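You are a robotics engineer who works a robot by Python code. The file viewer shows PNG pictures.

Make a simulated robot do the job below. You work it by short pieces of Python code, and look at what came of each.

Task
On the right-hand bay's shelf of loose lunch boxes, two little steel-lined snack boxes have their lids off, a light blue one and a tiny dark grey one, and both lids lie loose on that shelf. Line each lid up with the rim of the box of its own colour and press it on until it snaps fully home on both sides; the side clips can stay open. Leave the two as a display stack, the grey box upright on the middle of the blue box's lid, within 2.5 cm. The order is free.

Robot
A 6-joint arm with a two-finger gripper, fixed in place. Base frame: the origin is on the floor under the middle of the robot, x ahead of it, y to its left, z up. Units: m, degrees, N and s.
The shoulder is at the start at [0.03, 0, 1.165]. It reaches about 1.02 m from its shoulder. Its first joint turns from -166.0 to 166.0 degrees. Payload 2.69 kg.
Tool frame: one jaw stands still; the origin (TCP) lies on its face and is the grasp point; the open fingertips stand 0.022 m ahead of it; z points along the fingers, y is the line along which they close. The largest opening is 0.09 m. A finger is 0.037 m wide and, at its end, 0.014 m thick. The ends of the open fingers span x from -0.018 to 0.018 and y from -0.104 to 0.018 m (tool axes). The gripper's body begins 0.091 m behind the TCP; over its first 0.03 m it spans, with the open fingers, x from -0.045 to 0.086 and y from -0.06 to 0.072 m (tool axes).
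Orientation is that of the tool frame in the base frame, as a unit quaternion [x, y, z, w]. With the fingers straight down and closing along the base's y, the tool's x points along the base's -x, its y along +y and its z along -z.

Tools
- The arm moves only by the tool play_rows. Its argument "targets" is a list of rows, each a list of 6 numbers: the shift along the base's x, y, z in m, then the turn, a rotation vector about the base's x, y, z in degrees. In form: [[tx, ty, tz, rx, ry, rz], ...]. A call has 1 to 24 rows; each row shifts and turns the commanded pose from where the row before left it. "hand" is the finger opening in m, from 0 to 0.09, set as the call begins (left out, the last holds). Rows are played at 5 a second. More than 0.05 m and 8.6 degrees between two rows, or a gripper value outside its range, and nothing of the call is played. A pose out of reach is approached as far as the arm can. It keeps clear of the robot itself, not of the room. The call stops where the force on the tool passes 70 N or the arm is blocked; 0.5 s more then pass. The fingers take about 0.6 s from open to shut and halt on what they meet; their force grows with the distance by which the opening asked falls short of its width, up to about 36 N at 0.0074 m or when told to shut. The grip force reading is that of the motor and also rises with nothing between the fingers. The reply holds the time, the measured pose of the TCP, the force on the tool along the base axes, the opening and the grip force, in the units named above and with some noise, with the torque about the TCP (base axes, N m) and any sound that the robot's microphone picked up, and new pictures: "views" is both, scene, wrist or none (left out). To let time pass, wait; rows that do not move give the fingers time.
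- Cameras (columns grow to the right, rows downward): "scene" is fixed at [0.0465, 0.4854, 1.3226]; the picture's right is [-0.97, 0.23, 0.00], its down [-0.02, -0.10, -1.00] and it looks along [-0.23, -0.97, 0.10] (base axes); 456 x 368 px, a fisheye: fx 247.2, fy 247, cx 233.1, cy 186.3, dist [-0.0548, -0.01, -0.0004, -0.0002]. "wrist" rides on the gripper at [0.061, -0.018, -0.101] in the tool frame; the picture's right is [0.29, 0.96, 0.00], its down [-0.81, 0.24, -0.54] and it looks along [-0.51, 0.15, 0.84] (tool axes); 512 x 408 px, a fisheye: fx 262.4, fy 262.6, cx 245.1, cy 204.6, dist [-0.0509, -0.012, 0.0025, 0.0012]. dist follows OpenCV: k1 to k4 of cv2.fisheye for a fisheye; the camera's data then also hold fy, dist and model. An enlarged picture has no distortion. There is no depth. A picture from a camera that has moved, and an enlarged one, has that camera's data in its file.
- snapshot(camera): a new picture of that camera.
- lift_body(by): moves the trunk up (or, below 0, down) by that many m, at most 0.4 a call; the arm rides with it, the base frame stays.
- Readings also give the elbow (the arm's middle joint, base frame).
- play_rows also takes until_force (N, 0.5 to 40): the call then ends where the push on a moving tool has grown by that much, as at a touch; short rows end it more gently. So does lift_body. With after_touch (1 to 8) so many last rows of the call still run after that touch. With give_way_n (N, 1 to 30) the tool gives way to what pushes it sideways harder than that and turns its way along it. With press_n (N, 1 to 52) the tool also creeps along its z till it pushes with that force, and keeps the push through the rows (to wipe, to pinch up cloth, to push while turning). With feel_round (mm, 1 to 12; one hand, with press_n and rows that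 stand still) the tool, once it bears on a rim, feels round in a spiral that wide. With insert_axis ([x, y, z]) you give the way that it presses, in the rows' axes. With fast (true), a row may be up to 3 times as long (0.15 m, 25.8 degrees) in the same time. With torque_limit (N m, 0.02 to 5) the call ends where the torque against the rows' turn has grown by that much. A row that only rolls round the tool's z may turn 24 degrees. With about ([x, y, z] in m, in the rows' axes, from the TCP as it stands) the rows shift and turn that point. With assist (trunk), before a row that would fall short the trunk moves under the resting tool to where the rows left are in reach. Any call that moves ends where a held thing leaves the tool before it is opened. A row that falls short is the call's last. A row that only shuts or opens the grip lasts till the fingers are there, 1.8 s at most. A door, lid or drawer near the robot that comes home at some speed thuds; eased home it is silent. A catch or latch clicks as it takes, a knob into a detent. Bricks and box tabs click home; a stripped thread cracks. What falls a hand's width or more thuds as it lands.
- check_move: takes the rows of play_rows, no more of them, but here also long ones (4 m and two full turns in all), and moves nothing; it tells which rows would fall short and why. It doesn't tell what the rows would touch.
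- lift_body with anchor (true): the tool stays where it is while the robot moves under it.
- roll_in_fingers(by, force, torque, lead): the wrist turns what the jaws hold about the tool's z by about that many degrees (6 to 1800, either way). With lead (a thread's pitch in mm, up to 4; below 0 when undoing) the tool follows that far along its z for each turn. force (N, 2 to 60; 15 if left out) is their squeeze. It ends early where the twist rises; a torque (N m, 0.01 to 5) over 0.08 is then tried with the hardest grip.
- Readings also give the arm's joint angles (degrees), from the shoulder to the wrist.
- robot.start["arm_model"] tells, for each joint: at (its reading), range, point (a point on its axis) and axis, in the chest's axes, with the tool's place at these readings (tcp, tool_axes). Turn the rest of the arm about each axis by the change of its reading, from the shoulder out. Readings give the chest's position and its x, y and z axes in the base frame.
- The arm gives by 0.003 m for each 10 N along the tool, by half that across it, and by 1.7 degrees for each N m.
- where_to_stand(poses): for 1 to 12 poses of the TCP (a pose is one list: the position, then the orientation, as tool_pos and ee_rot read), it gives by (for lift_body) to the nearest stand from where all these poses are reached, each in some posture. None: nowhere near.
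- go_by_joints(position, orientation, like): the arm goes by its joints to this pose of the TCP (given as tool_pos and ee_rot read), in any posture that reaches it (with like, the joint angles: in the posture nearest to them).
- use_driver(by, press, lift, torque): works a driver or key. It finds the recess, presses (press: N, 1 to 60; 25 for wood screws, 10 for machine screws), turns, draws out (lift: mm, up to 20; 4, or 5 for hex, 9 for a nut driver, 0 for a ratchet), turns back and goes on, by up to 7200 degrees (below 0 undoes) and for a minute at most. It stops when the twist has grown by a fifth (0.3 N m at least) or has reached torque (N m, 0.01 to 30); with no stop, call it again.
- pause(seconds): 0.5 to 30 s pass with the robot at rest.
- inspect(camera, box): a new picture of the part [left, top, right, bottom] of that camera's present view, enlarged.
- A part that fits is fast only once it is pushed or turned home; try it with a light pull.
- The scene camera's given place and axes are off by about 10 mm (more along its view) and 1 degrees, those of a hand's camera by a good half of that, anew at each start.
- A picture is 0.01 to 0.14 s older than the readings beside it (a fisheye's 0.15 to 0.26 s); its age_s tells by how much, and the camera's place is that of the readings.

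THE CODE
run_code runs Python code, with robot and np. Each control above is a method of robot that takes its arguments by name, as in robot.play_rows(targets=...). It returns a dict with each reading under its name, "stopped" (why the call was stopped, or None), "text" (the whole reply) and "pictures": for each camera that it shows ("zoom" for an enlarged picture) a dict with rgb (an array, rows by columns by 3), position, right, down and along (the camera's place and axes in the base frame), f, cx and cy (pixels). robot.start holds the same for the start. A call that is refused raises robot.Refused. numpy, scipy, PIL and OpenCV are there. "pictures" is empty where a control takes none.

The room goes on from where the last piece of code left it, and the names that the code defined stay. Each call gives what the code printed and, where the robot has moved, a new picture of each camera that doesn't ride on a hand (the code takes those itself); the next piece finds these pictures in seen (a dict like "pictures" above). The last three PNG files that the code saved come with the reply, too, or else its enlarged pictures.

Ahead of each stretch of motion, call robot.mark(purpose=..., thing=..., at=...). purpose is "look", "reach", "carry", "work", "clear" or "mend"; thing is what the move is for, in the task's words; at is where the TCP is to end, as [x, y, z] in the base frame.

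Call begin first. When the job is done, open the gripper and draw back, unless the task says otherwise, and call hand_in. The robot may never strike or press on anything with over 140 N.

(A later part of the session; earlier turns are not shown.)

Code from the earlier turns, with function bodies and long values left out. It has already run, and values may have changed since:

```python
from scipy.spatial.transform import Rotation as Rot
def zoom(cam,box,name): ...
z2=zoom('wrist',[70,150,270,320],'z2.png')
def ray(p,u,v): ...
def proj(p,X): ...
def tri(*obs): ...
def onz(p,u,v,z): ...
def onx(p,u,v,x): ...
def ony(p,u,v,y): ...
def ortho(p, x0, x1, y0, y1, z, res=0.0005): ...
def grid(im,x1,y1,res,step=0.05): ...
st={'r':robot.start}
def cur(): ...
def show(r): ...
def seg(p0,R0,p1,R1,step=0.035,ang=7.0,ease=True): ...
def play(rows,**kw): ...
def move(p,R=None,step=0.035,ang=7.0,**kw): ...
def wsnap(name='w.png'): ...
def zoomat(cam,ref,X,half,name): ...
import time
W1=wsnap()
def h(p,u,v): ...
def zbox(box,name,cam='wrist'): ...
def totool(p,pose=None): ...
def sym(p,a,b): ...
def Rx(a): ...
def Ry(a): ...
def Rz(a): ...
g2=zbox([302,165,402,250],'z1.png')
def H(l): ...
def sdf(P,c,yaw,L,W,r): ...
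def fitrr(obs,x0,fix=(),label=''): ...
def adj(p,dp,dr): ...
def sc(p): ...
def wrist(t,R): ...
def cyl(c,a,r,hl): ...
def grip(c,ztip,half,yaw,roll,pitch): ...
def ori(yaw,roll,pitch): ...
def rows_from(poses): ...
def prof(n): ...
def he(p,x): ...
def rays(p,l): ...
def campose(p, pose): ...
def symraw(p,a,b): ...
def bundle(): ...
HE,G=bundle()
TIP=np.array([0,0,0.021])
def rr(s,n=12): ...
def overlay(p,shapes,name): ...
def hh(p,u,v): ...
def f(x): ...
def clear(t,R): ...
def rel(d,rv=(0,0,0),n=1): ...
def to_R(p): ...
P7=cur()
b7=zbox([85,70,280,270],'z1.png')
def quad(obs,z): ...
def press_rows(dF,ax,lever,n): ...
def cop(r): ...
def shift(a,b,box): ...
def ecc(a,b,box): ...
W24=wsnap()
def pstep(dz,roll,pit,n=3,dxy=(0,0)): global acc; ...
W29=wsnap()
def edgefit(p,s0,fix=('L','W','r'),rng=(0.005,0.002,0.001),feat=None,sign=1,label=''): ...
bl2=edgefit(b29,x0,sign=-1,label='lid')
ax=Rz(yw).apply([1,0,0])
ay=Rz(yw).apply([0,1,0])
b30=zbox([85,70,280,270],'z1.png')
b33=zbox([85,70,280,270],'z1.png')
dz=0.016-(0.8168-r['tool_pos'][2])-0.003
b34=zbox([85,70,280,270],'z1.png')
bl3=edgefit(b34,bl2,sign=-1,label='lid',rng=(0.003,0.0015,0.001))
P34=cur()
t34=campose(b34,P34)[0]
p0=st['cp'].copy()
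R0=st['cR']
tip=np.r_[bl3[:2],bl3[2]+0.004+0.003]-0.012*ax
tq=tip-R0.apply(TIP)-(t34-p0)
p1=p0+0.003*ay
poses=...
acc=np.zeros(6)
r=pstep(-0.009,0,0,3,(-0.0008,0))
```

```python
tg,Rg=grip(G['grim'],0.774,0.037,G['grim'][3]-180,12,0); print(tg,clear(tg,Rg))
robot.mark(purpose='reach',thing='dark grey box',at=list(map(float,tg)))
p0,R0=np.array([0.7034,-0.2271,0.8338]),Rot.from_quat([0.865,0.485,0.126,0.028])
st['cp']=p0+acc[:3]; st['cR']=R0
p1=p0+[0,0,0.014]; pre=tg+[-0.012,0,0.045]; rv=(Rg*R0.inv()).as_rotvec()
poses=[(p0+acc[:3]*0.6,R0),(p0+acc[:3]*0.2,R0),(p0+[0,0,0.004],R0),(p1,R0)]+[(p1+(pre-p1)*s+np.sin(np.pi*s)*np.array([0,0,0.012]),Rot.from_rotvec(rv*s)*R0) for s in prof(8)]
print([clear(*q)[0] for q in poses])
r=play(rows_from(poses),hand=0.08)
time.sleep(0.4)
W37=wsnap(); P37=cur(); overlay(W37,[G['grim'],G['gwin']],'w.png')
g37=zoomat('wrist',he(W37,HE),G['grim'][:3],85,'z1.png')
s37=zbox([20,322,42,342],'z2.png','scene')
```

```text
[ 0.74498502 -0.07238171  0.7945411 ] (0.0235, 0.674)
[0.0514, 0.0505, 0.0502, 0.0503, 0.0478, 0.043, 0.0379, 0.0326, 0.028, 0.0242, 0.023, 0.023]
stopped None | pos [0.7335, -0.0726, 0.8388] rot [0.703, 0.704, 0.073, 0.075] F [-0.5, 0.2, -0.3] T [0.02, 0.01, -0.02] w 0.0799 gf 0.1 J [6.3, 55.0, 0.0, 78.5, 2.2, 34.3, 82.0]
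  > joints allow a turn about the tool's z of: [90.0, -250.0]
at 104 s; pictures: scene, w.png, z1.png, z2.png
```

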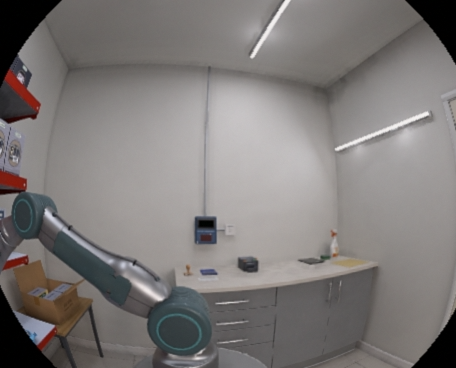

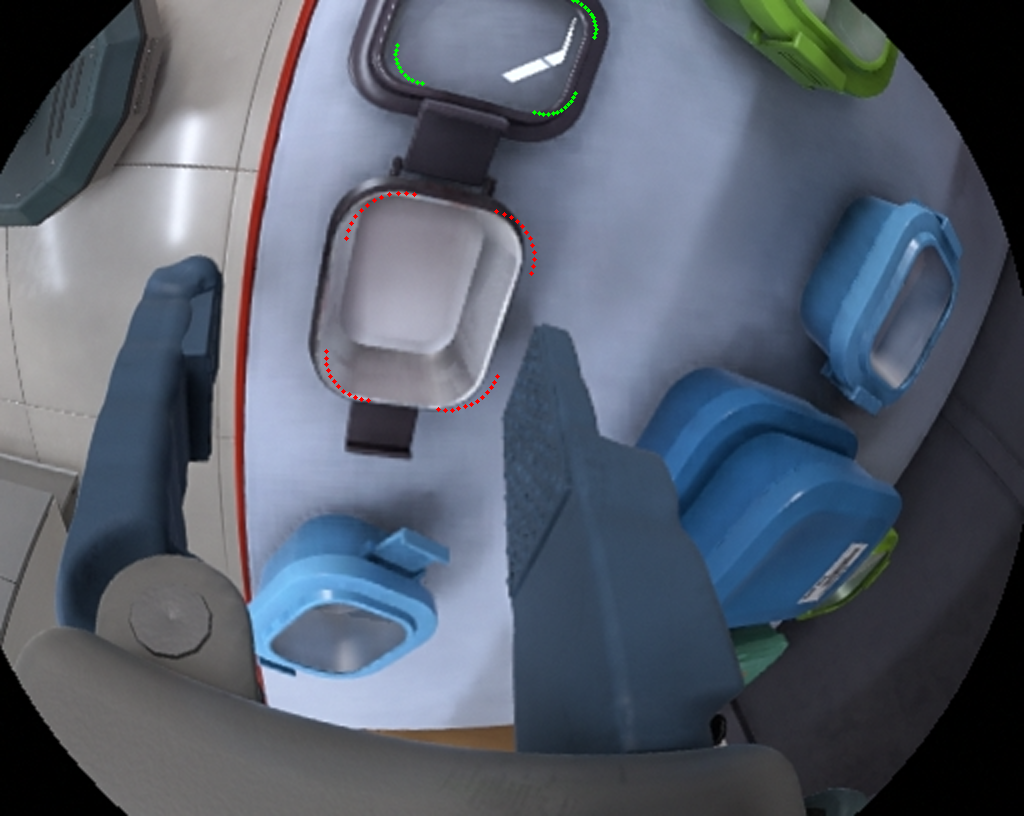

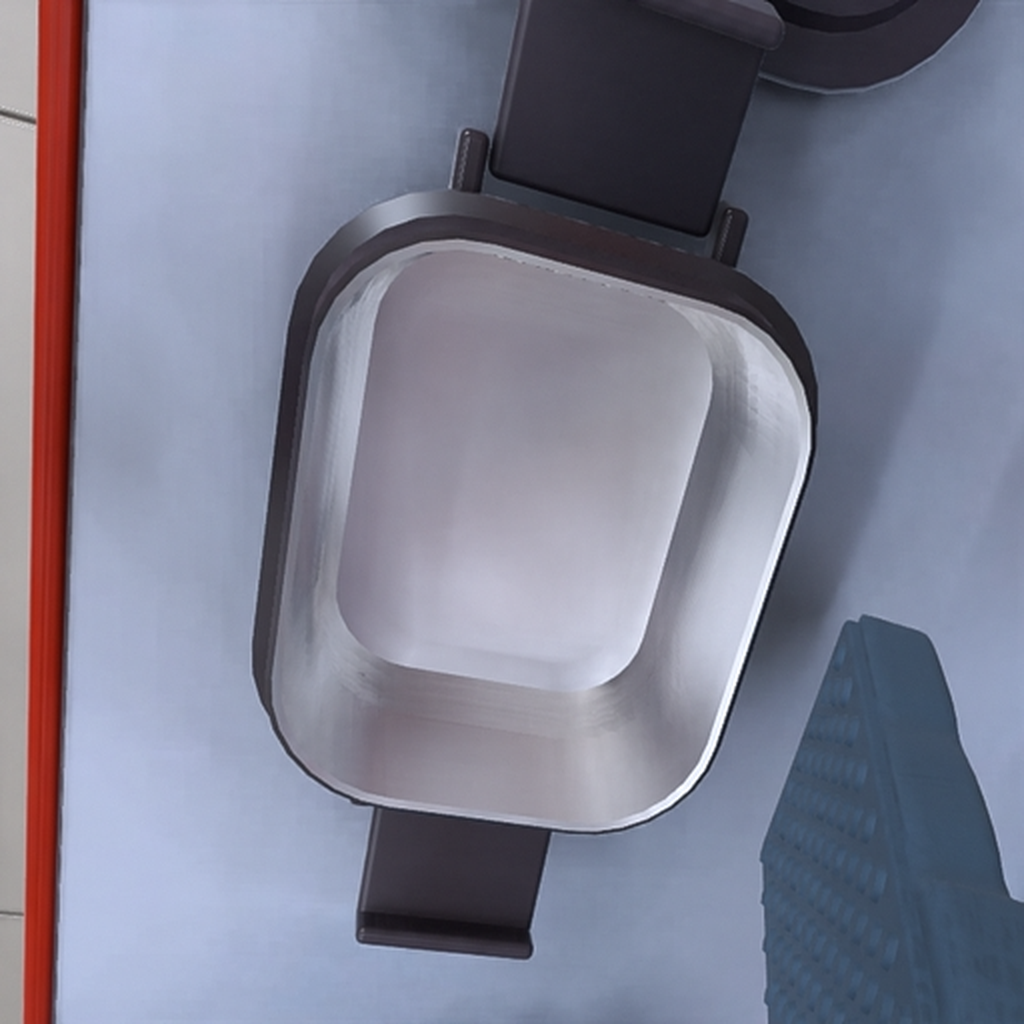

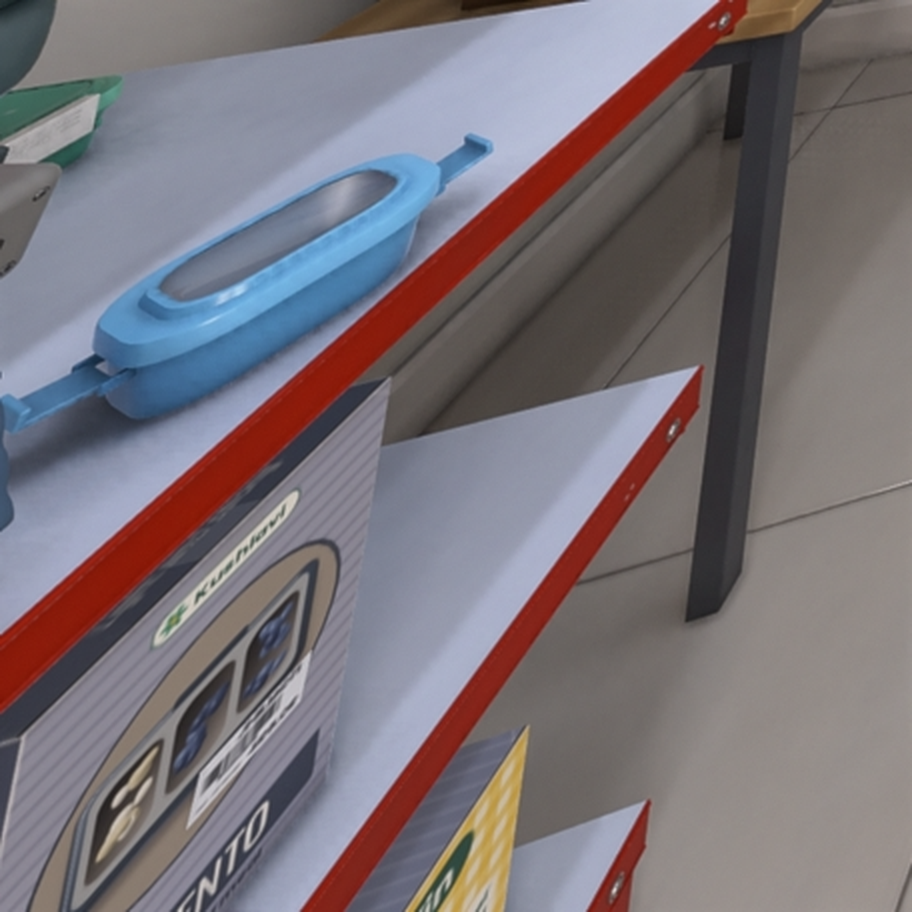

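```python
GR=H([(460,239),(410,244),(365,268),(330,305),(310,350),(298,440),(283,570),(272,690),(280,735),(312,775),(365,800),(460,815),(570,830),(620,827),(665,809),(700,775),(722,725),(765,595),(800,485),(811,430),(800,380),(770,338),(720,308),(620,279),(530,254)])
gr=fitrr([(he(g37,HE),GR)],G['grim'],fix=('L','W','r'),label='rim')
x0=gr.copy(); x0[2]-=0.008; x0[4:]=[0.077,0.064,0.019]
fl=fitrr([(he(g37,HE),H([(430,191),(380,205),(335,235),(303,277),(288,330),(272,470),(257,600),(252,665),(560,214),(680,250),(750,278),(790,318),(813,375)]))],x0,fix=('x','y','yaw'),label='flange')
for nm,p,q in (('W1',W1,(215,458)),('W1',W1,(265,470)),('W37',W37,(700,369)),('W37',W37,(650,420)),('W29',W29,(668,20)),('W24',W24,(830,318)),('W24',W24,(740,370))):
    print(nm,onz(he(p,HE),q[0]/2,q[1]/2,0.759))
print(tri((he(W24,HE),870/2,398/2),(he(W37,HE),785/2,437/2),(he(W1,HE),205/2,503/2)))
print('neighbour clip',tri((he(z2,HE),291,145),(he(g2,HE),480,318)),[onz(he(z2,HE),284,178,z) for z in (0.79,0.80,0.81,0.82)],'base',onz(*hh(g2,886,620),0.759),onz(*hh(g2,960,510),0.759))
n37=zbox([150,0,350,90],'z1.png')
```

```text
rim {'x': 0.7089, 'y': -0.0733, 'z': 0.7896, 'yaw': 89.8067, 'L': 0.0706, 'W': 0.0573, 'r': 0.0164} rms mm 0.15
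flange {'x': 0.7089, 'y': -0.0733, 'z': 0.7809, 'yaw': 89.8067, 'L': 0.0773, 'W': 0.0626, 'r': 0.0194} rms mm 0.05
W1 [ 0.8438 -0.1538  0.759 ]
W1 [ 0.8403 -0.106   0.759 ]
W37 [ 0.8506 -0.0867  0.759 ]
W37 [ 0.8365 -0.119   0.759 ]
W29 [ 0.8418 -0.1481  0.759 ]
W24 [ 0.8386 -0.1063  0.759 ]
W24 [ 0.8442 -0.1628  0.759 ]
(array([ 0.8469, -0.1102,  0.8141]), [0.0065, 0.031, 0.0287])
neighbour clip (array([0.7126, 0.069 , 0.7819]), [0.0071, 0.0071]) [array([0.7299, 0.0694, 0.79  ]), array([0.7225, 0.0717, 0.8   ]), array([0.7151, 0.0739, 0.81  ]), array([0.7077, 0.0761, 0.82  ])] base [0.7332 0.0875 0.759 ] [0.7048 0.0844 0.759 ]
at 104 s; pictures: z1.png
```

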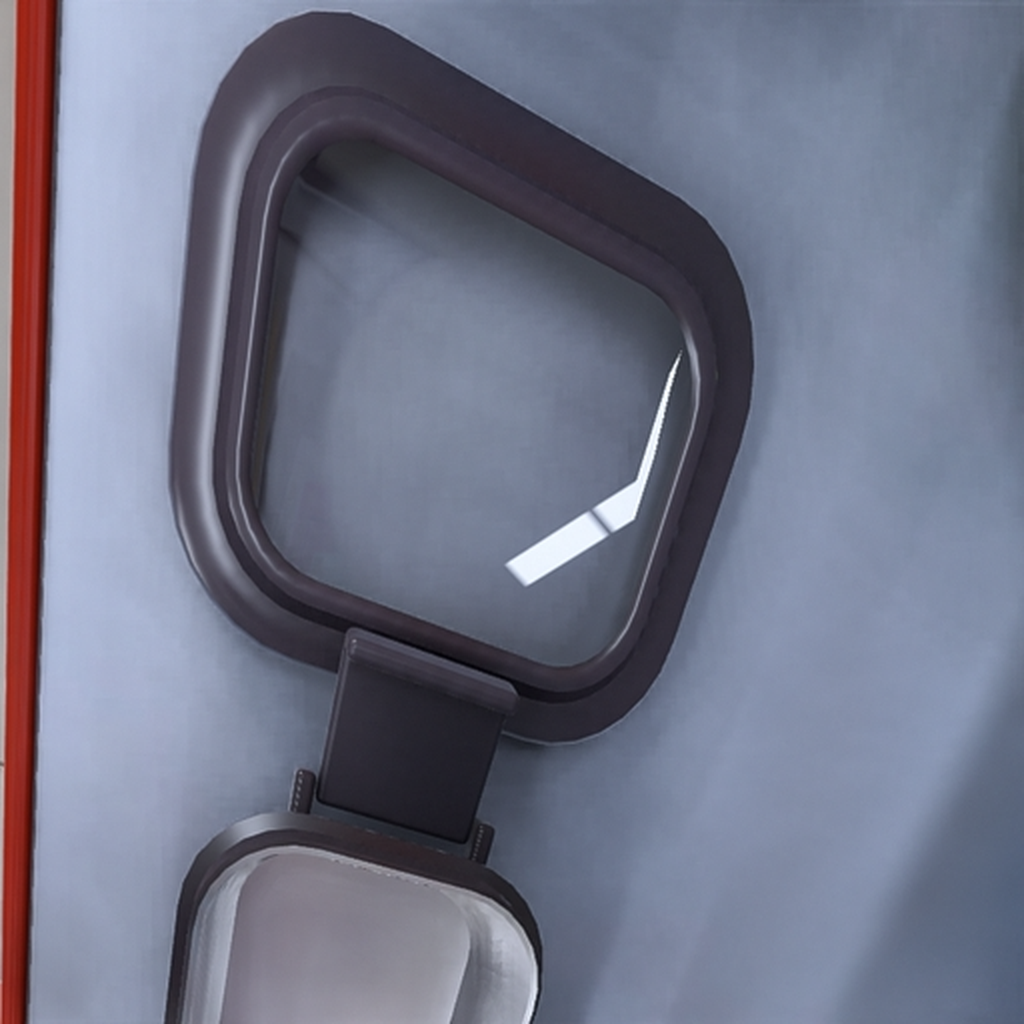

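```python
GW=H([(365,138),(325,148),(295,180),(281,220),(270,320),(257,430),(251,485),(265,535),(295,570),(380,603),(470,639),(540,664),(580,665),(612,645),(632,605),(660,505),(688,410),(691,360),(678,318),(645,285),(550,233),(450,178),(400,149)])
gw=fitrr([(he(n37,HE),GW)],G['gwin'],fix=('L','W','r'),label='gwin')
GO=H([(330,12),(285,19),(245,50),(215,95),(198,150),(186,270),(174,400),(170,480),(185,550),(220,608),(275,650),(530,742),(580,741),(625,715),(658,675),(700,540),(740,420),(752,350),(740,275),(703,215),(600,152),(480,84),(390,33)])
x0=gw.copy(); x0[2]-=0.005; x0[4:]=[0.078,0.064,0.02]
go=fitrr([(he(n37,HE),GO)],x0,fix=('x','y','yaw'),label='glid outline')
t37=campose(W37,P37)[0]; off=t37-st['cp']
tg,Rg=grip(gr,0.773,0.035,-90.1,10.5,0); print(tg,clear(tg+[0,0,0.05],Rg))
robot.mark(purpose='reach',thing='dark grey box',at=list(map(float,tg)))
q=tg-off
Rm=ori(-90,11.2,0)
r=play(rows_from([(q+[-0.004,0,0.038],Rm),(q+[0.0005,0,0.026],Rg),(q+[0.0005,0,0.015],Rg),(q+[0,0,0.005],Rg),(q,Rg)]))
r=play([[0]*6],hand=0.057)
time.sleep(0.3)
W38=wsnap(); P38=cur(); overlay(W38,[gr],'w.png')
g38=zbox([110,80,290,260],'z1.png')
```

```text
gwin {'x': 0.7094, 'y': 0.0166, 'z': 0.7717, 'yaw': -0.3068, 'L': 0.0581, 'W': 0.0438, 'r': 0.0109} rms mm 0.25
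glid outline {'x': 0.7094, 'y': 0.0166, 'z': 0.7654, 'yaw': -0.3068, 'L': 0.0791, 'W': 0.0657, 'r': 0.0193} rms mm 0.29
[ 0.74005303 -0.07338227  0.79364835] (0.0102, 0.671)
stopped None | pos [0.7402, -0.0704, 0.7929] rot [0.704, 0.704, 0.063, 0.067] F [0.0, -0.4, -1.2] T [0.02, 0.03, 0.02] w 0.0799 gf 0.0 J [6.0, 60.9, 0.0, 74.2, 1.4, 34.1, 82.9]
  > joints allow a turn about the tool's z of: [90.0, -250.0]
stopped None | pos [0.7401, -0.0706, 0.7932] rot [0.704, 0.704, 0.063, 0.067] F [-0.4, 0.5, 0.5] T [0.01, 0.0, 0.0] w 0.0589 gf 10.1 J [6.0, 60.9, 0.0, 74.2, 1.5, 34.2, 82.8]
  > mean force: [0.08, 0.16, 0.03]
  > joints allow a turn about the tool's z of: [90.0, -250.0]
at 106 s; pictures: scene, w.png, z1.png
```

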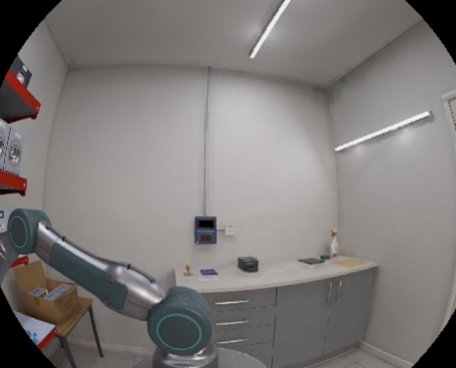

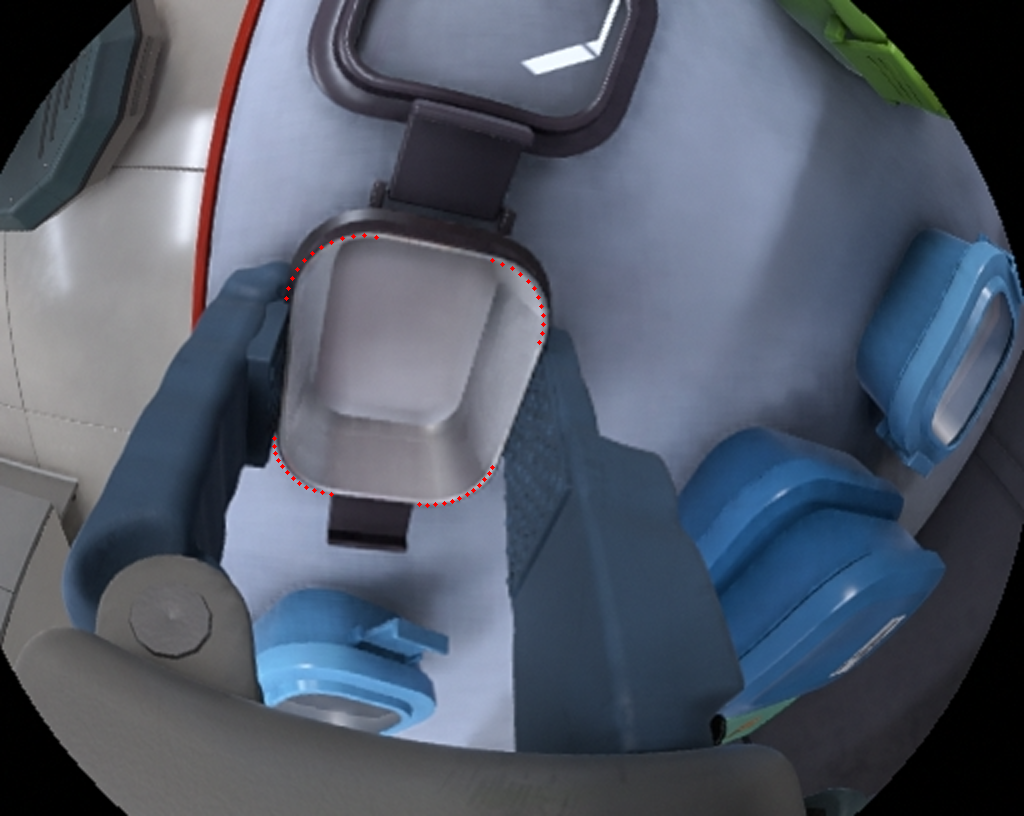

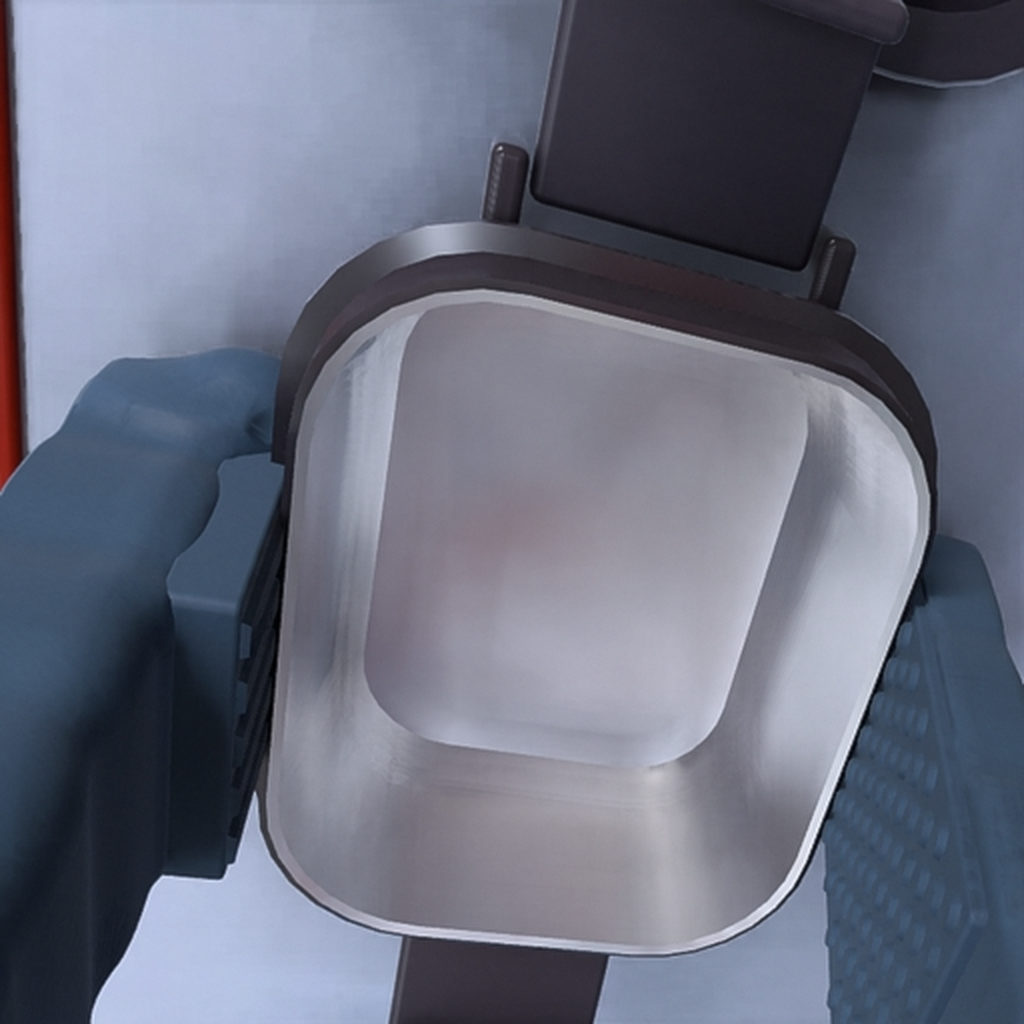

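```python
GH=H([(485,290),(435,293),(385,314),(340,348),(308,392),(297,435),(285,560),(272,700),(267,805),(281,848),(322,892),(385,925),(500,939),(640,953),(700,948),(755,924),(797,885),(820,825),(875,680),(920,560),(930,505),(921,455),(888,402),(835,368),(720,338),(600,310)])
gh=fitrr([(he(g38,HE),GH)],gr,fix=('L','W','r'),label='held rim')
t38=campose(W38,P38)[0]; off=t38-st['cp']; R0=st['cR']; p0=st['cp'].copy()
dyaw=61.1-gh[3]
tp=np.r_[0.7025,-0.237,0]+Rz(dyaw).apply(t38-np.r_[gh[:2],0])+[0,0,0.062]-off
robot.mark(purpose='carry',thing='dark grey box',at=list(map(float,tp-[0,0,0.012])))
up=p0+[-0.006,-0.012,0.055]
poses=[(p0+np.array(d),R0) for d in ([0,0,0.002],[0,-0.001,0.009],[-0.001,-0.003,0.022],[-0.004,-0.006,0.039])]+[(up,R0)]
poses+=[(up+(tp-up)*s+np.array([0,0,0.010])*np.sin(np.pi*s**0.6),Rz(dyaw*s)*R0) for s in prof(9)]
print([clear(*q)[0] for q in poses])
r=play(rows_from(poses),hand=0.054)
time.sleep(0.5)
W39=wsnap(); P39=cur(); overlay(W39,[bl3],'w.png')
g39=zbox([110,80,290,260],'z1.png'); s39=zbox([18,316,42,342],'z2.png','scene')
```

```text
held rim {'x': 0.7106, 'y': -0.0726, 'z': 0.7895, 'yaw': 90.2681, 'L': 0.0706, 'W': 0.0573, 'r': 0.0164} rms mm 0.28
[0.0215, 0.0176, 0.0132, 0.0138, 0.0124, 0.0094, 0.0093, 0.0093, 0.0095, 0.0097, 0.0101, 0.0101, 0.01, 0.01]
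stopped stopped in row 9: the held thing left the tool; the commanded pose is now the measured one | pos [0.7324, -0.1504, 0.8604] rot [0.771, 0.63, 0.059, 0.07] F [0.3, -0.4, 0.3] T [0.0, 0.01, 0.02] w 0.0526 gf 0.0 J [12.2, 55.2, 0.0, 73.9, 0.7, 40.3, 88.9]
  > joints allow a turn about the tool's z of: [80.0, -260.0]
  > stopped in row 9: the held thing left the tool; the commanded pose is now the measured one
at 109 s; pictures: scene, w.png, z1.png, z2.png
```

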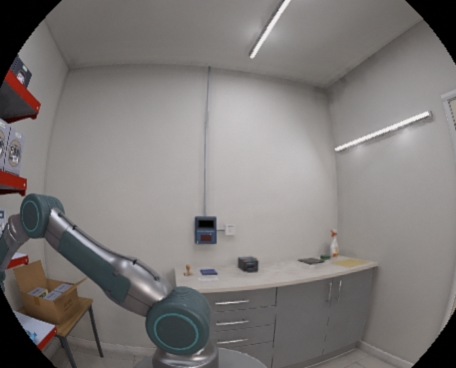

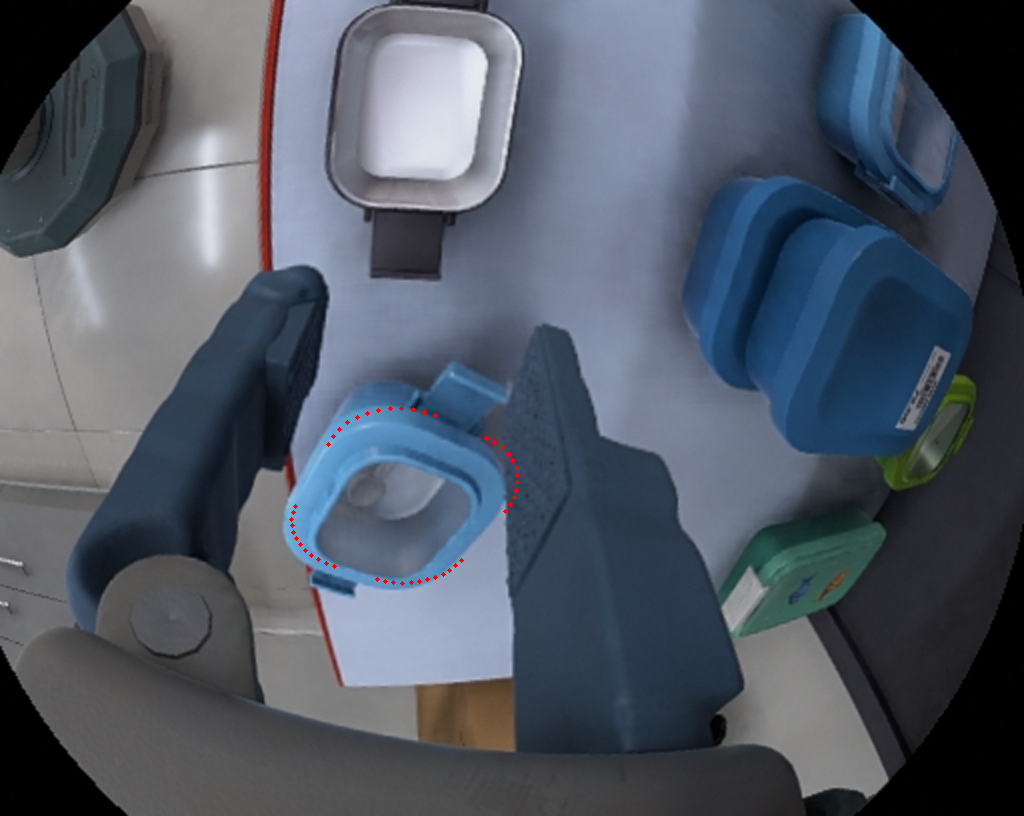

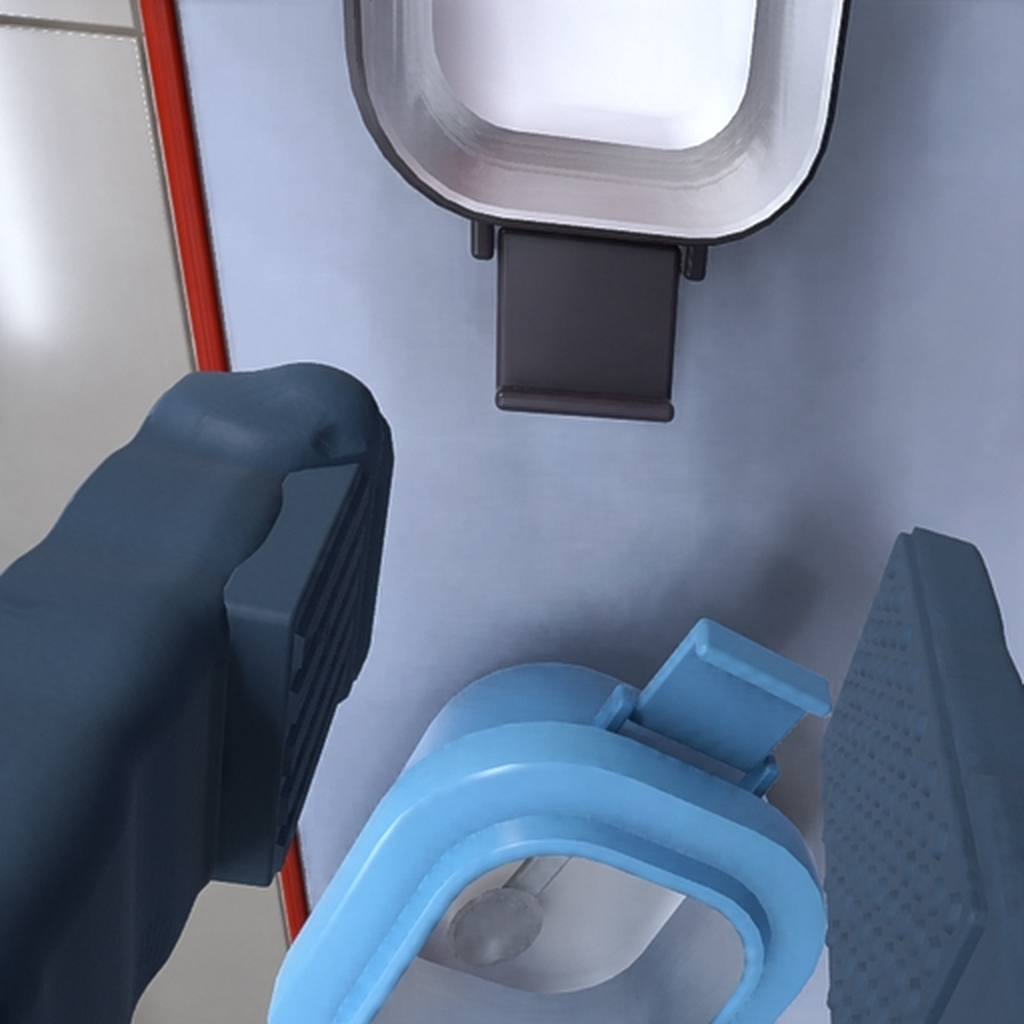

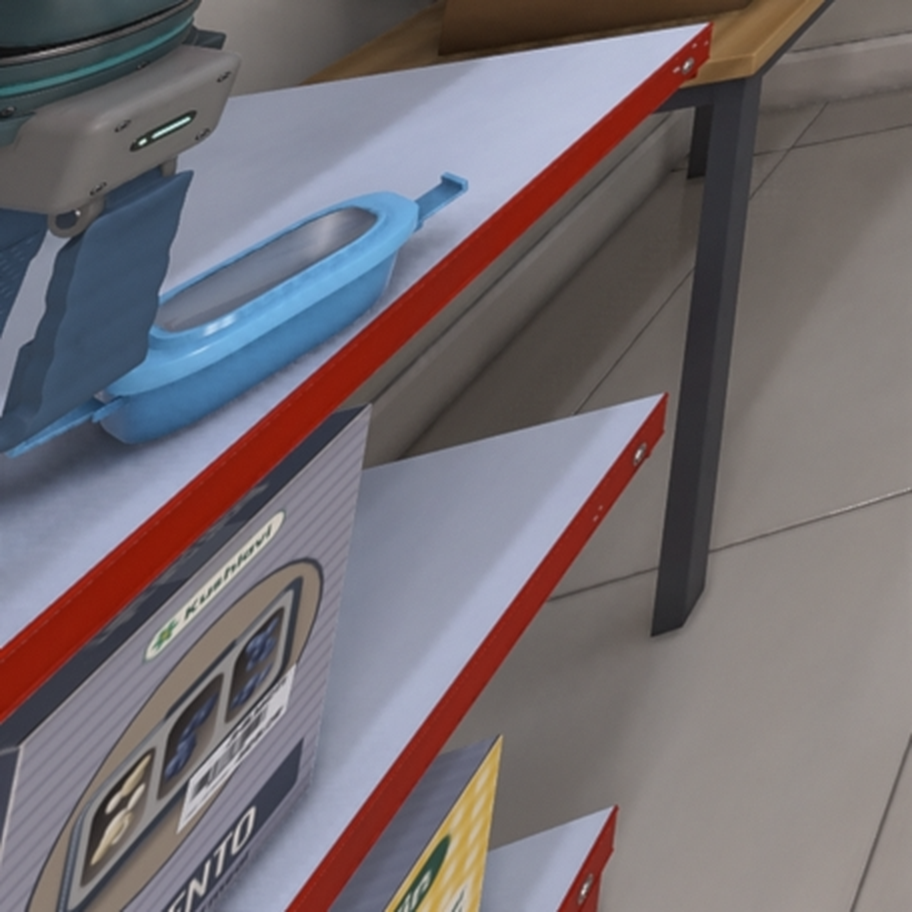

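```python
print(st['r']['text'])
g39=zbox([140,0,290,150],'z1.png')
x0=gr.copy(); x0[:2]=onz(he(W39,HE),424/2,107/2,0.7895)[:2]; x0[3]=88
lum=lambda im: np.log(im.mean(2)+10)
g=edgefit(g39,x0,feat=lum,sign=-1,label='rim',rng=(0.004,0.002,0.001)); overlay(g39,[g],'z1.png')
b39=zbox([130,175,270,305],'z2.png')
```

```text
clock: 108.5
tool_pos: [0.7324, -0.1504, 0.8604]
ee_rot: [0.771, 0.63, 0.059, 0.07]
contact_force: [0.3, -0.4, 0.3]
wrist_torque: [0.0, 0.01, 0.02]
width: 0.0526
gripper_force: 0.0
joint angles: [12.2, 55.2, 0.0, 73.9, 0.7, 40.3, 88.9]
elbow: [0.3773, -0.0736, 1.306]
joints allow a turn about the tool's z of: [80.0, -260.0]
trunk travel left (down, up): [-0.173, 0.367]
chest position: [0.004, -0.0017, 1.1046]
chest axes: [[1.0, 0.0001, -0.004], [-0.0001, 1.0, 0.0011], [0.004, -0.0011, 1.0]]
stopped in row 9: the held thing left the tool; the commanded pose is now the measured one
rim {'x': 0.7093, 'y': -0.082, 'z': 0.7892, 'yaw': 86.9039, 'L': 0.0706, 'W': 0.0573, 'r': 0.0164} rms mm 0.19
rim {'x': 0.7093, 'y': -0.082, 'z': 0.7893, 'yaw': 86.9285, 'L': 0.0706, 'W': 0.0573, 'r': 0.0164} rms mm 0.18
rim {'x': 0.7093, 'y': -0.082, 'z': 0.7893, 'yaw': 86.9656, 'L': 0.0706, 'W': 0.0573, 'r': 0.0164} rms mm 0.18
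at 109 s; pictures: z1.png, z2.png
```

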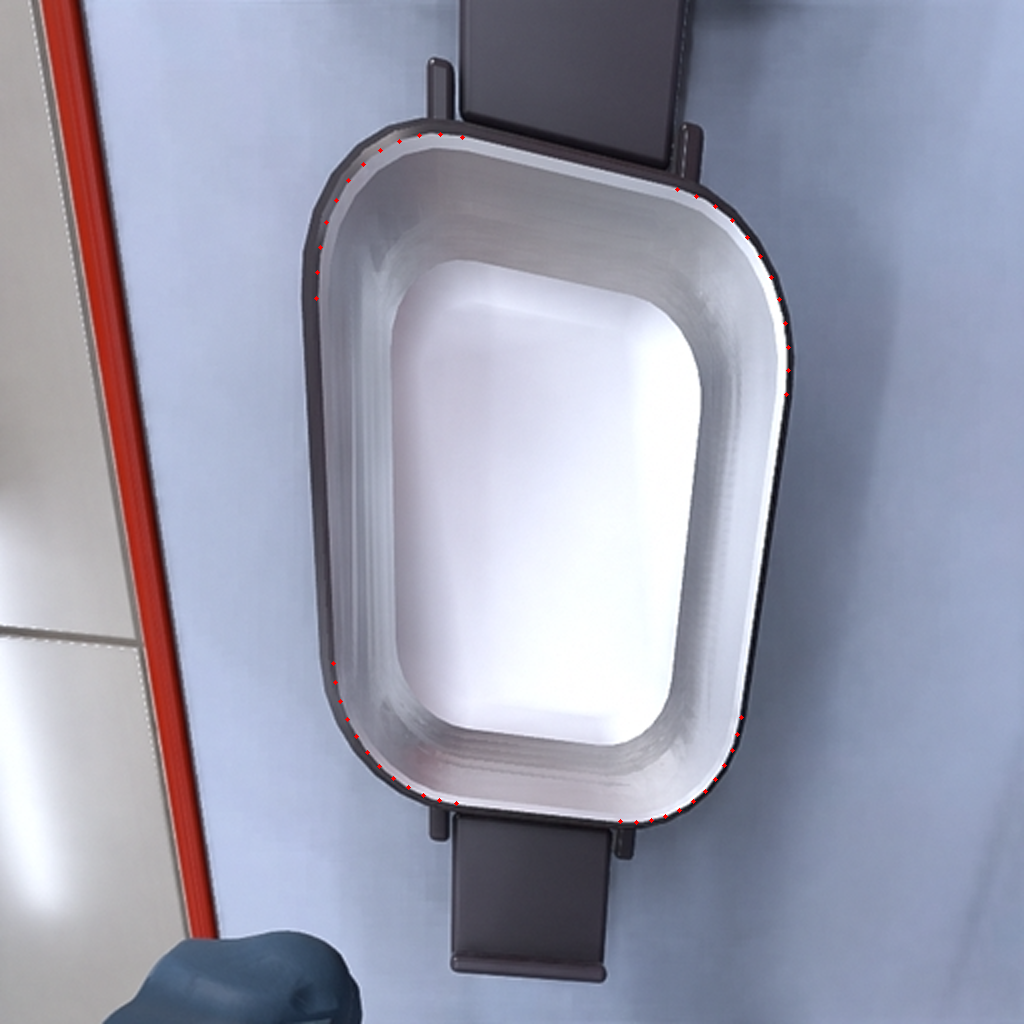

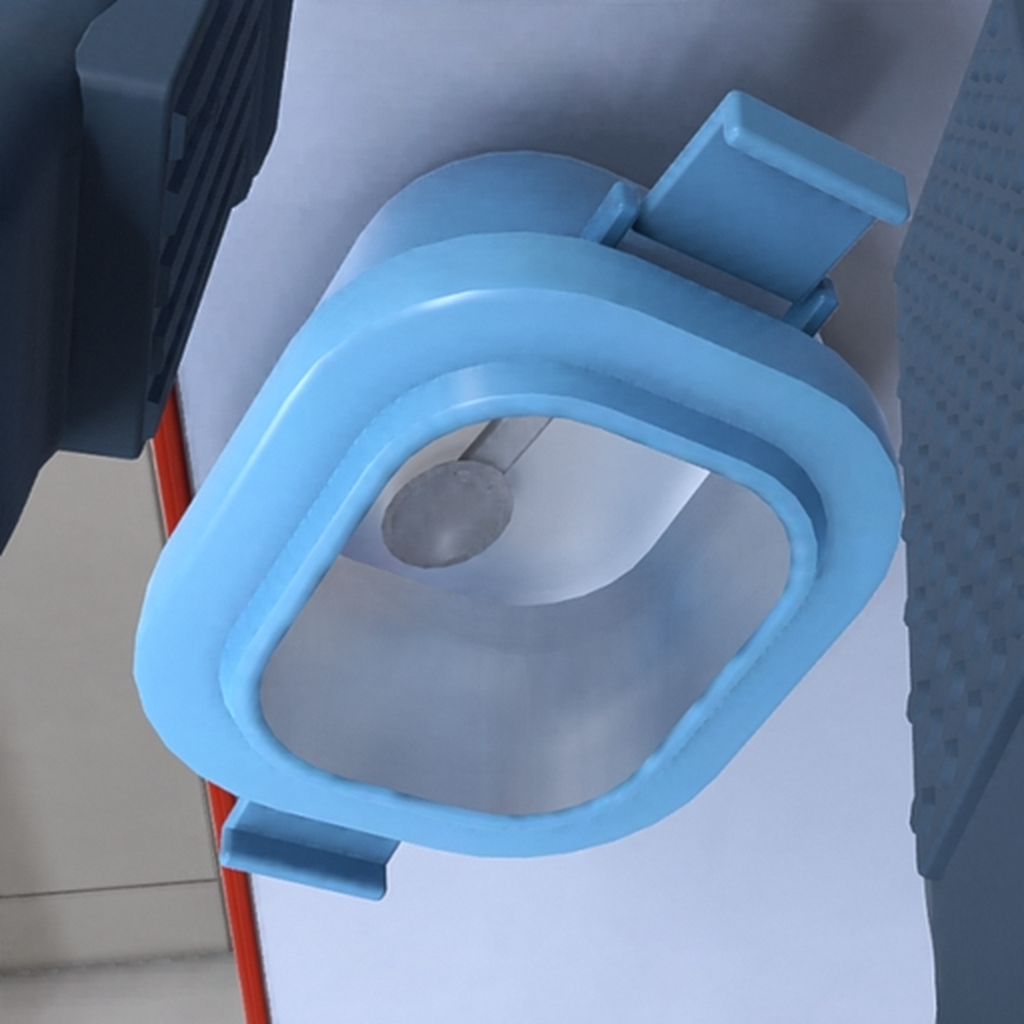

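```python
q=totool(he(g38,HE),campose(g38,P38))
a,b=sym(q,(237,603),(226,876)); print('upper edge',a,b)
tipend=onx(*h(q,283,465),a[0]); print('tip end',tipend)
t,R=campose(g38,P38)
for nm,v in (('mov upper',a),('mov tipend',tipend),('fix tip',TIP),('fix tcp',[0,0,0])): 
    w=t+R.apply(v); print(nm,(w-np.r_[gh[:2],0]).round(4))
q=totool(he(b39,HE),campose(b39,P39))
g39b=zbox([110,80,290,260],'z1.png'); q=totool(he(g39b,HE),campose(g39b,P39))
a,b=sym(q,(292,613),(272,884)); print('now',a,b,onx(*h(q,361,464),a[0]),sym(q,(392,440),(368,660)))
q=totool(he(b7,HE),campose(b7,P7)); a,b=sym(q,(215,600),(222,830)); print('blue',a,b,onx(*h(q,220,445),a[0]))
x0=G['bwin'].copy(); x0[:4]=bl3[:4]
bw=fitrr([(he(b39,HE),H([(530,415),(470,427),(415,458),(380,497),(330,570),(285,635),(262,685),(272,730),(315,767),(390,790),(480,811),(560,810),(620,780),(680,715),(740,650),(780,595),(790,545),(768,502),(720,470),(620,436)]))],x0,fix=('L','W','r'),label='blue win')
```

```text
upper edge [ 0.0134 -0.0551 -0.0246] [-0.0134 -0.0548 -0.0245]
tip end [ 0.0134 -0.0605  0.0004]
mov upper [-0.0297  0.0132  0.8072]
mov tipend [-0.0304  0.0131  0.7816]
fix tip [ 0.0328 -0.0004  0.7725]
fix tcp [ 0.029  -0.0003  0.7931]
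now [ 0.0135 -0.0517 -0.0235] [-0.0135 -0.0515 -0.0235] [ 0.0135 -0.0555  0.006 ] (array([ 0.0132, -0.0549,  0.0144]), array([-0.0132, -0.0546,  0.0145]))
blue [ 0.0127 -0.0686 -0.0288] [-0.0127 -0.069  -0.029 ] [ 0.0127 -0.0831  0.0002]
blue win {'x': 0.6988, 'y': -0.2454, 'z': 0.8068, 'yaw': 59.8571, 'L': 0.0679, 'W': 0.0536, 'r': 0.0181} rms mm 0.26
at 109 s; pictures: z1.png
```

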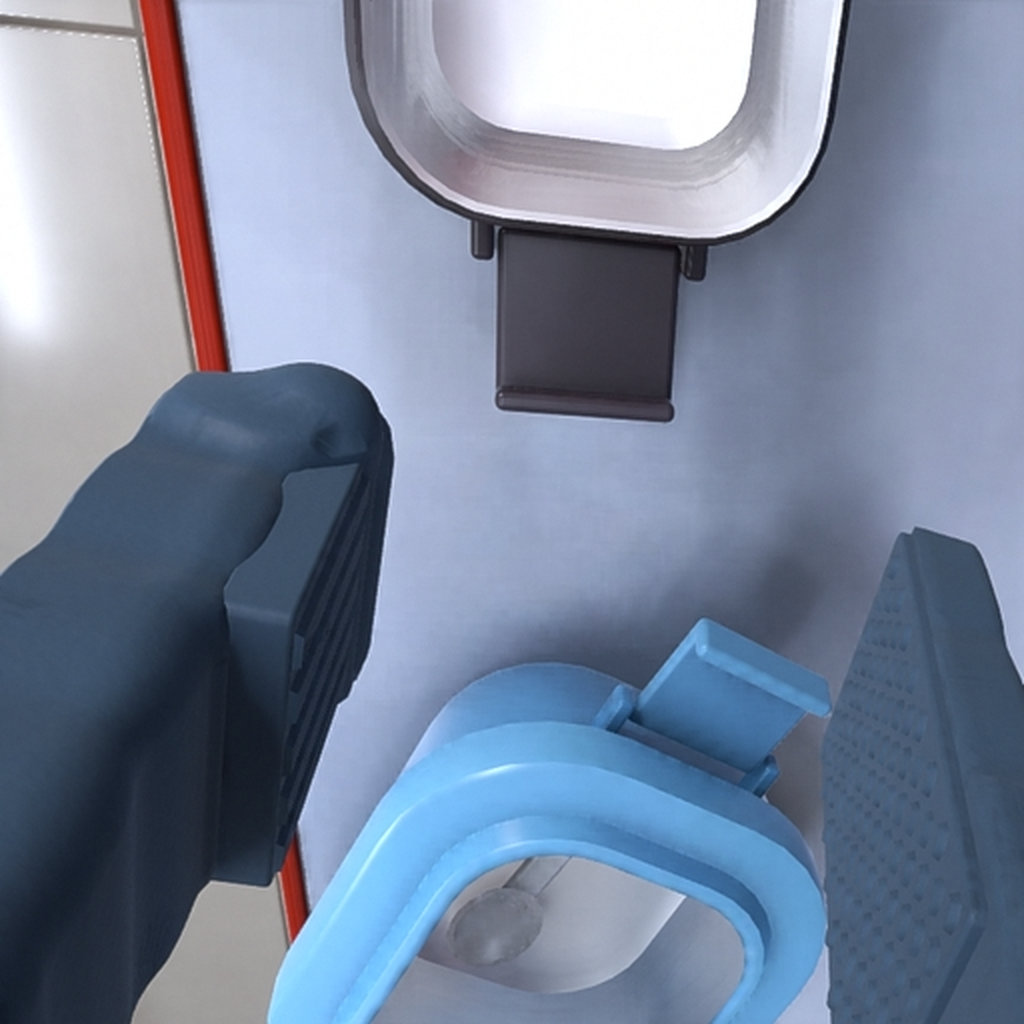

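```python
x0=gr.copy(); x0[2]=0.761; x0[4:]=[0.06,0.046,0.01]
fitrr([(he(g37,HE),H([(385,290),(365,400),(348,510),(338,600),(355,642),(400,665),(490,680),(575,691),(620,673),(643,630),(670,520),(700,425),(712,375),(695,328)]))],x0,fix=('z','yaw'),label='floor')
t39=campose(W39,P39)[0]; off=t39-st['cp']; p0=st['cp'].copy(); R0=st['cR']
gb=g.copy(); yw=gb[3]-180
tg,Rg=grip(gb,gb[2]-0.020,-0.0225,yw,7,0); q=tg-off; print(tg)
robot.mark(purpose='mend',thing='dark grey box',at=list(map(float,tg)))
pre=q+[0.003,0,0.034]; rv=(Rg*R0.inv()).as_rotvec()
poses=[(p0+(pre-p0)*np.array([s,s,s**1.6]),Rot.from_rotvec(rv*s)*R0) for s in prof(5)]
r=play(rows_from(poses),hand=0.025)
time.sleep(0.5)
W40=wsnap(); P40=cur(); t40=campose(W40,P40)[0]; print(t40-tg)
g40=zbox([190,90,380,280],'z1.png'); overlay(g40,[gb],'z1.png')
```

```text
floor {'x': 0.7089, 'y': -0.0737, 'z': 0.761, 'yaw': 89.8067, 'L': 0.0583, 'W': 0.0438, 'r': 0.0101} rms mm 0.15
[ 0.68428916 -0.08067972  0.79018382]
stopped None | pos [0.689, -0.0795, 0.8247] rot [0.725, 0.687, 0.041, 0.043] F [-0.3, -0.4, 1.0] T [0.0, 0.02, 0.0] w 0.0248 gf 0.0 J [7.0, 53.5, 0.0, 84.3, 0.8, 35.3, 85.5]
  > joints allow a turn about the tool's z of: [80.0, -250.0]
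[0.00453672 0.00039931 0.03433993]
at 110 s; pictures: scene, w.png, z1.png
```

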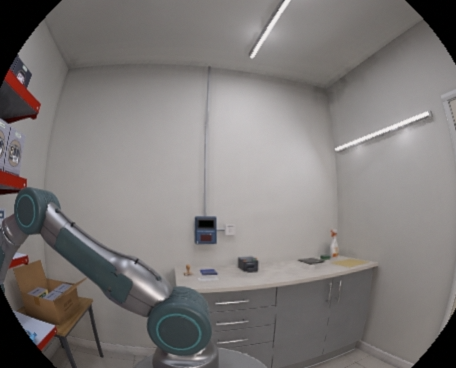

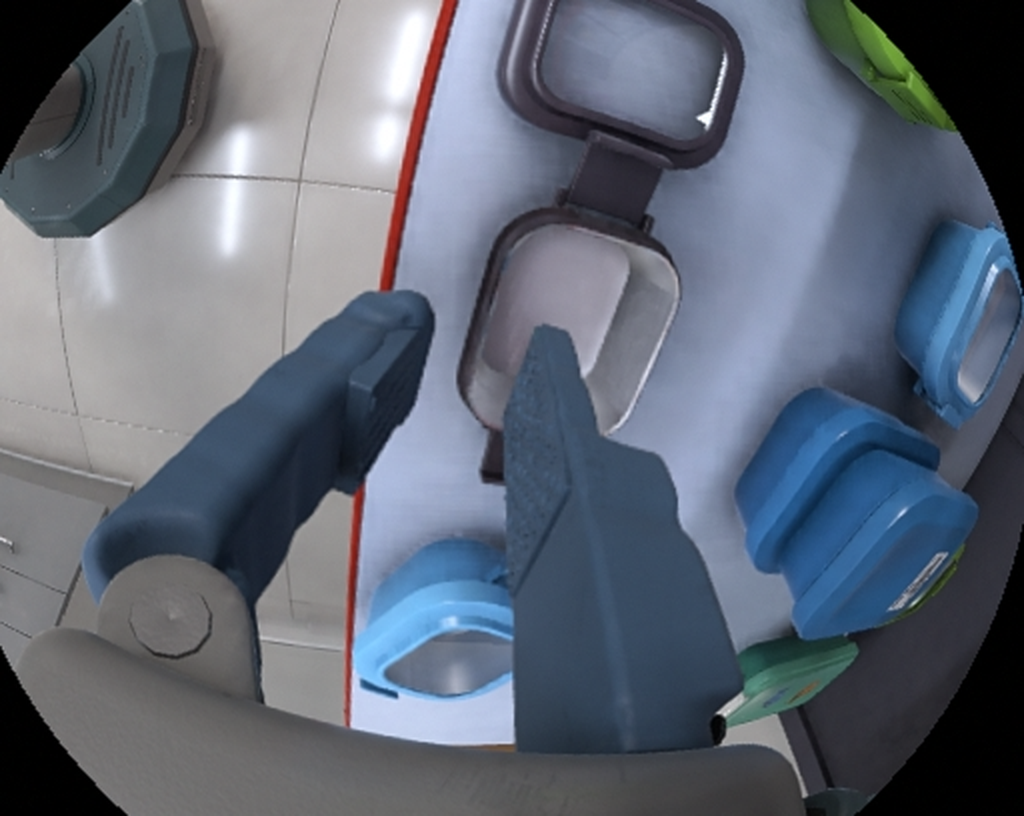

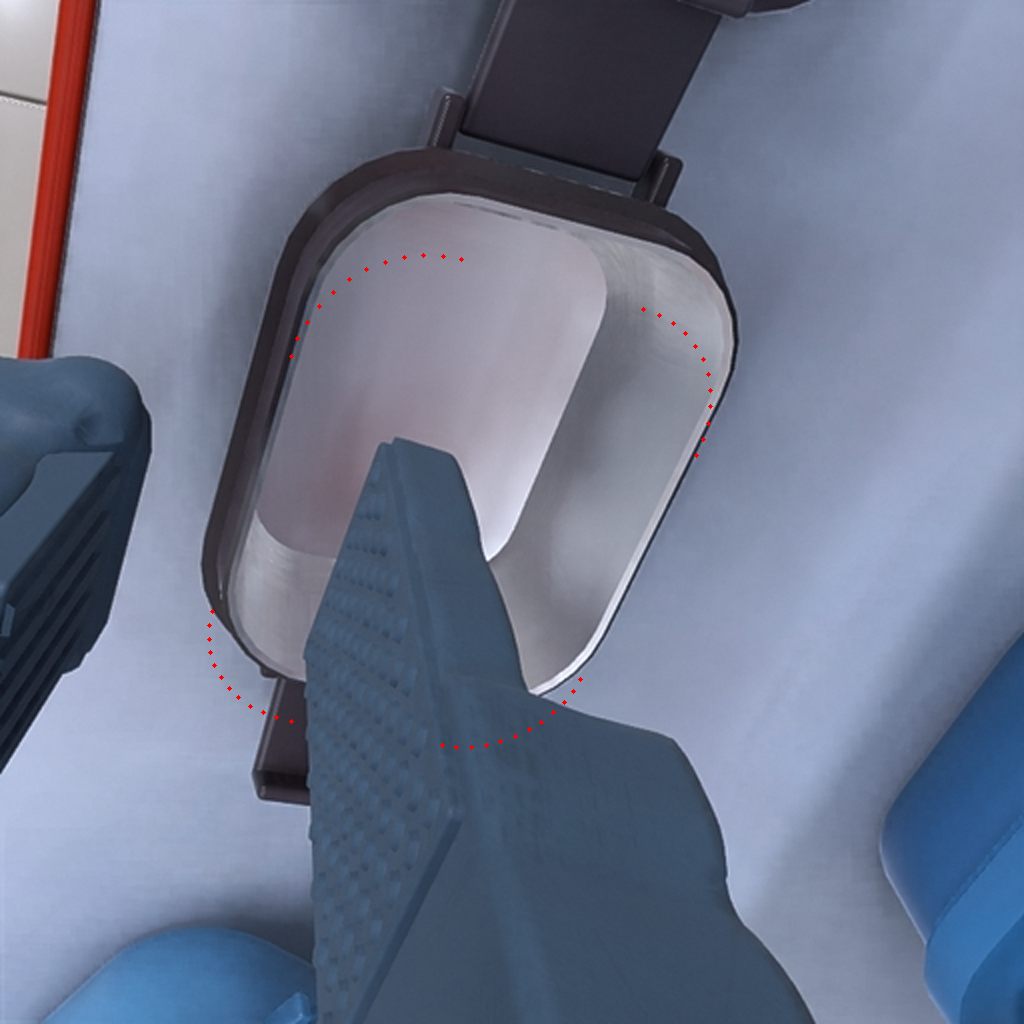

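```python
G40=H([(440,193),(395,200),(350,231),(315,283),(285,380),(255,480),(232,570),(230,610),(248,645),(290,674),(520,207),(600,230),(680,255),(715,285),(731,330),(728,370),(690,460),(640,565),(595,650),(565,680),(540,693)])
x0=gb.copy(); x0[1]+=0.008
gb=fitrr([(he(g40,HE),G40)],x0,fix=('L','W','r'),label='rim')
l40=zbox([245,0,380,95],'z2.png')
yw=gb[3]-180; off=t40-st['cp']
tg,Rg=grip(gb,gb[2]-0.020,-0.0228,yw,8,0); q=tg-off
robot.mark(purpose='reach',thing='dark grey box',at=list(map(float,tg)))
r=play(rows_from([(q+[0.002,0,0.026],Rg),(q+[0.001,0,0.015],Rg),(q+[0.0005,0,0.005],Rg),(q,Rg)]),until_force=5)
r=play([[0]*6],hand=0.0)
time.sleep(0.3)
W41=wsnap(); P41=cur(); t41=campose(W41,P41)[0]; print(t41-tg)
g41=zbox([190,90,400,300],'z1.png'); overlay(g41,[gb],'z1.png')
```

```text
rim {'x': 0.7103, 'y': -0.0749, 'z': 0.7879, 'yaw': 88.5551, 'L': 0.0706, 'W': 0.0573, 'r': 0.0164} rms mm 0.21
stopped None | pos [0.6816, -0.0739, 0.7891] rot [0.715, 0.696, 0.046, 0.049] F [-0.4, -0.2, 0.1] T [0.02, 0.0, 0.0] w 0.0248 gf 0.2 J [6.7, 56.1, 0.0, 85.9, 1.2, 30.1, 84.0]
  > joints allow a turn about the tool's z of: [90.0, -250.0]
stopped None | pos [0.6816, -0.0731, 0.7882] rot [0.716, 0.695, 0.048, 0.046] F [0.0, -0.4, -0.7] T [-0.03, 0.04, -0.02] w 0.0027 gf 32.6 J [6.8, 56.2, 0.0, 85.9, 2.2, 30.1, 83.1]
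  > mean force: [0.08, 0.31, 0.13]
  > joints allow a turn about the tool's z of: [90.0, -250.0]
[-0.00249121 -0.00004188  0.00002265]
at 113 s; pictures: scene, z2.png, w.png, z1.png
```

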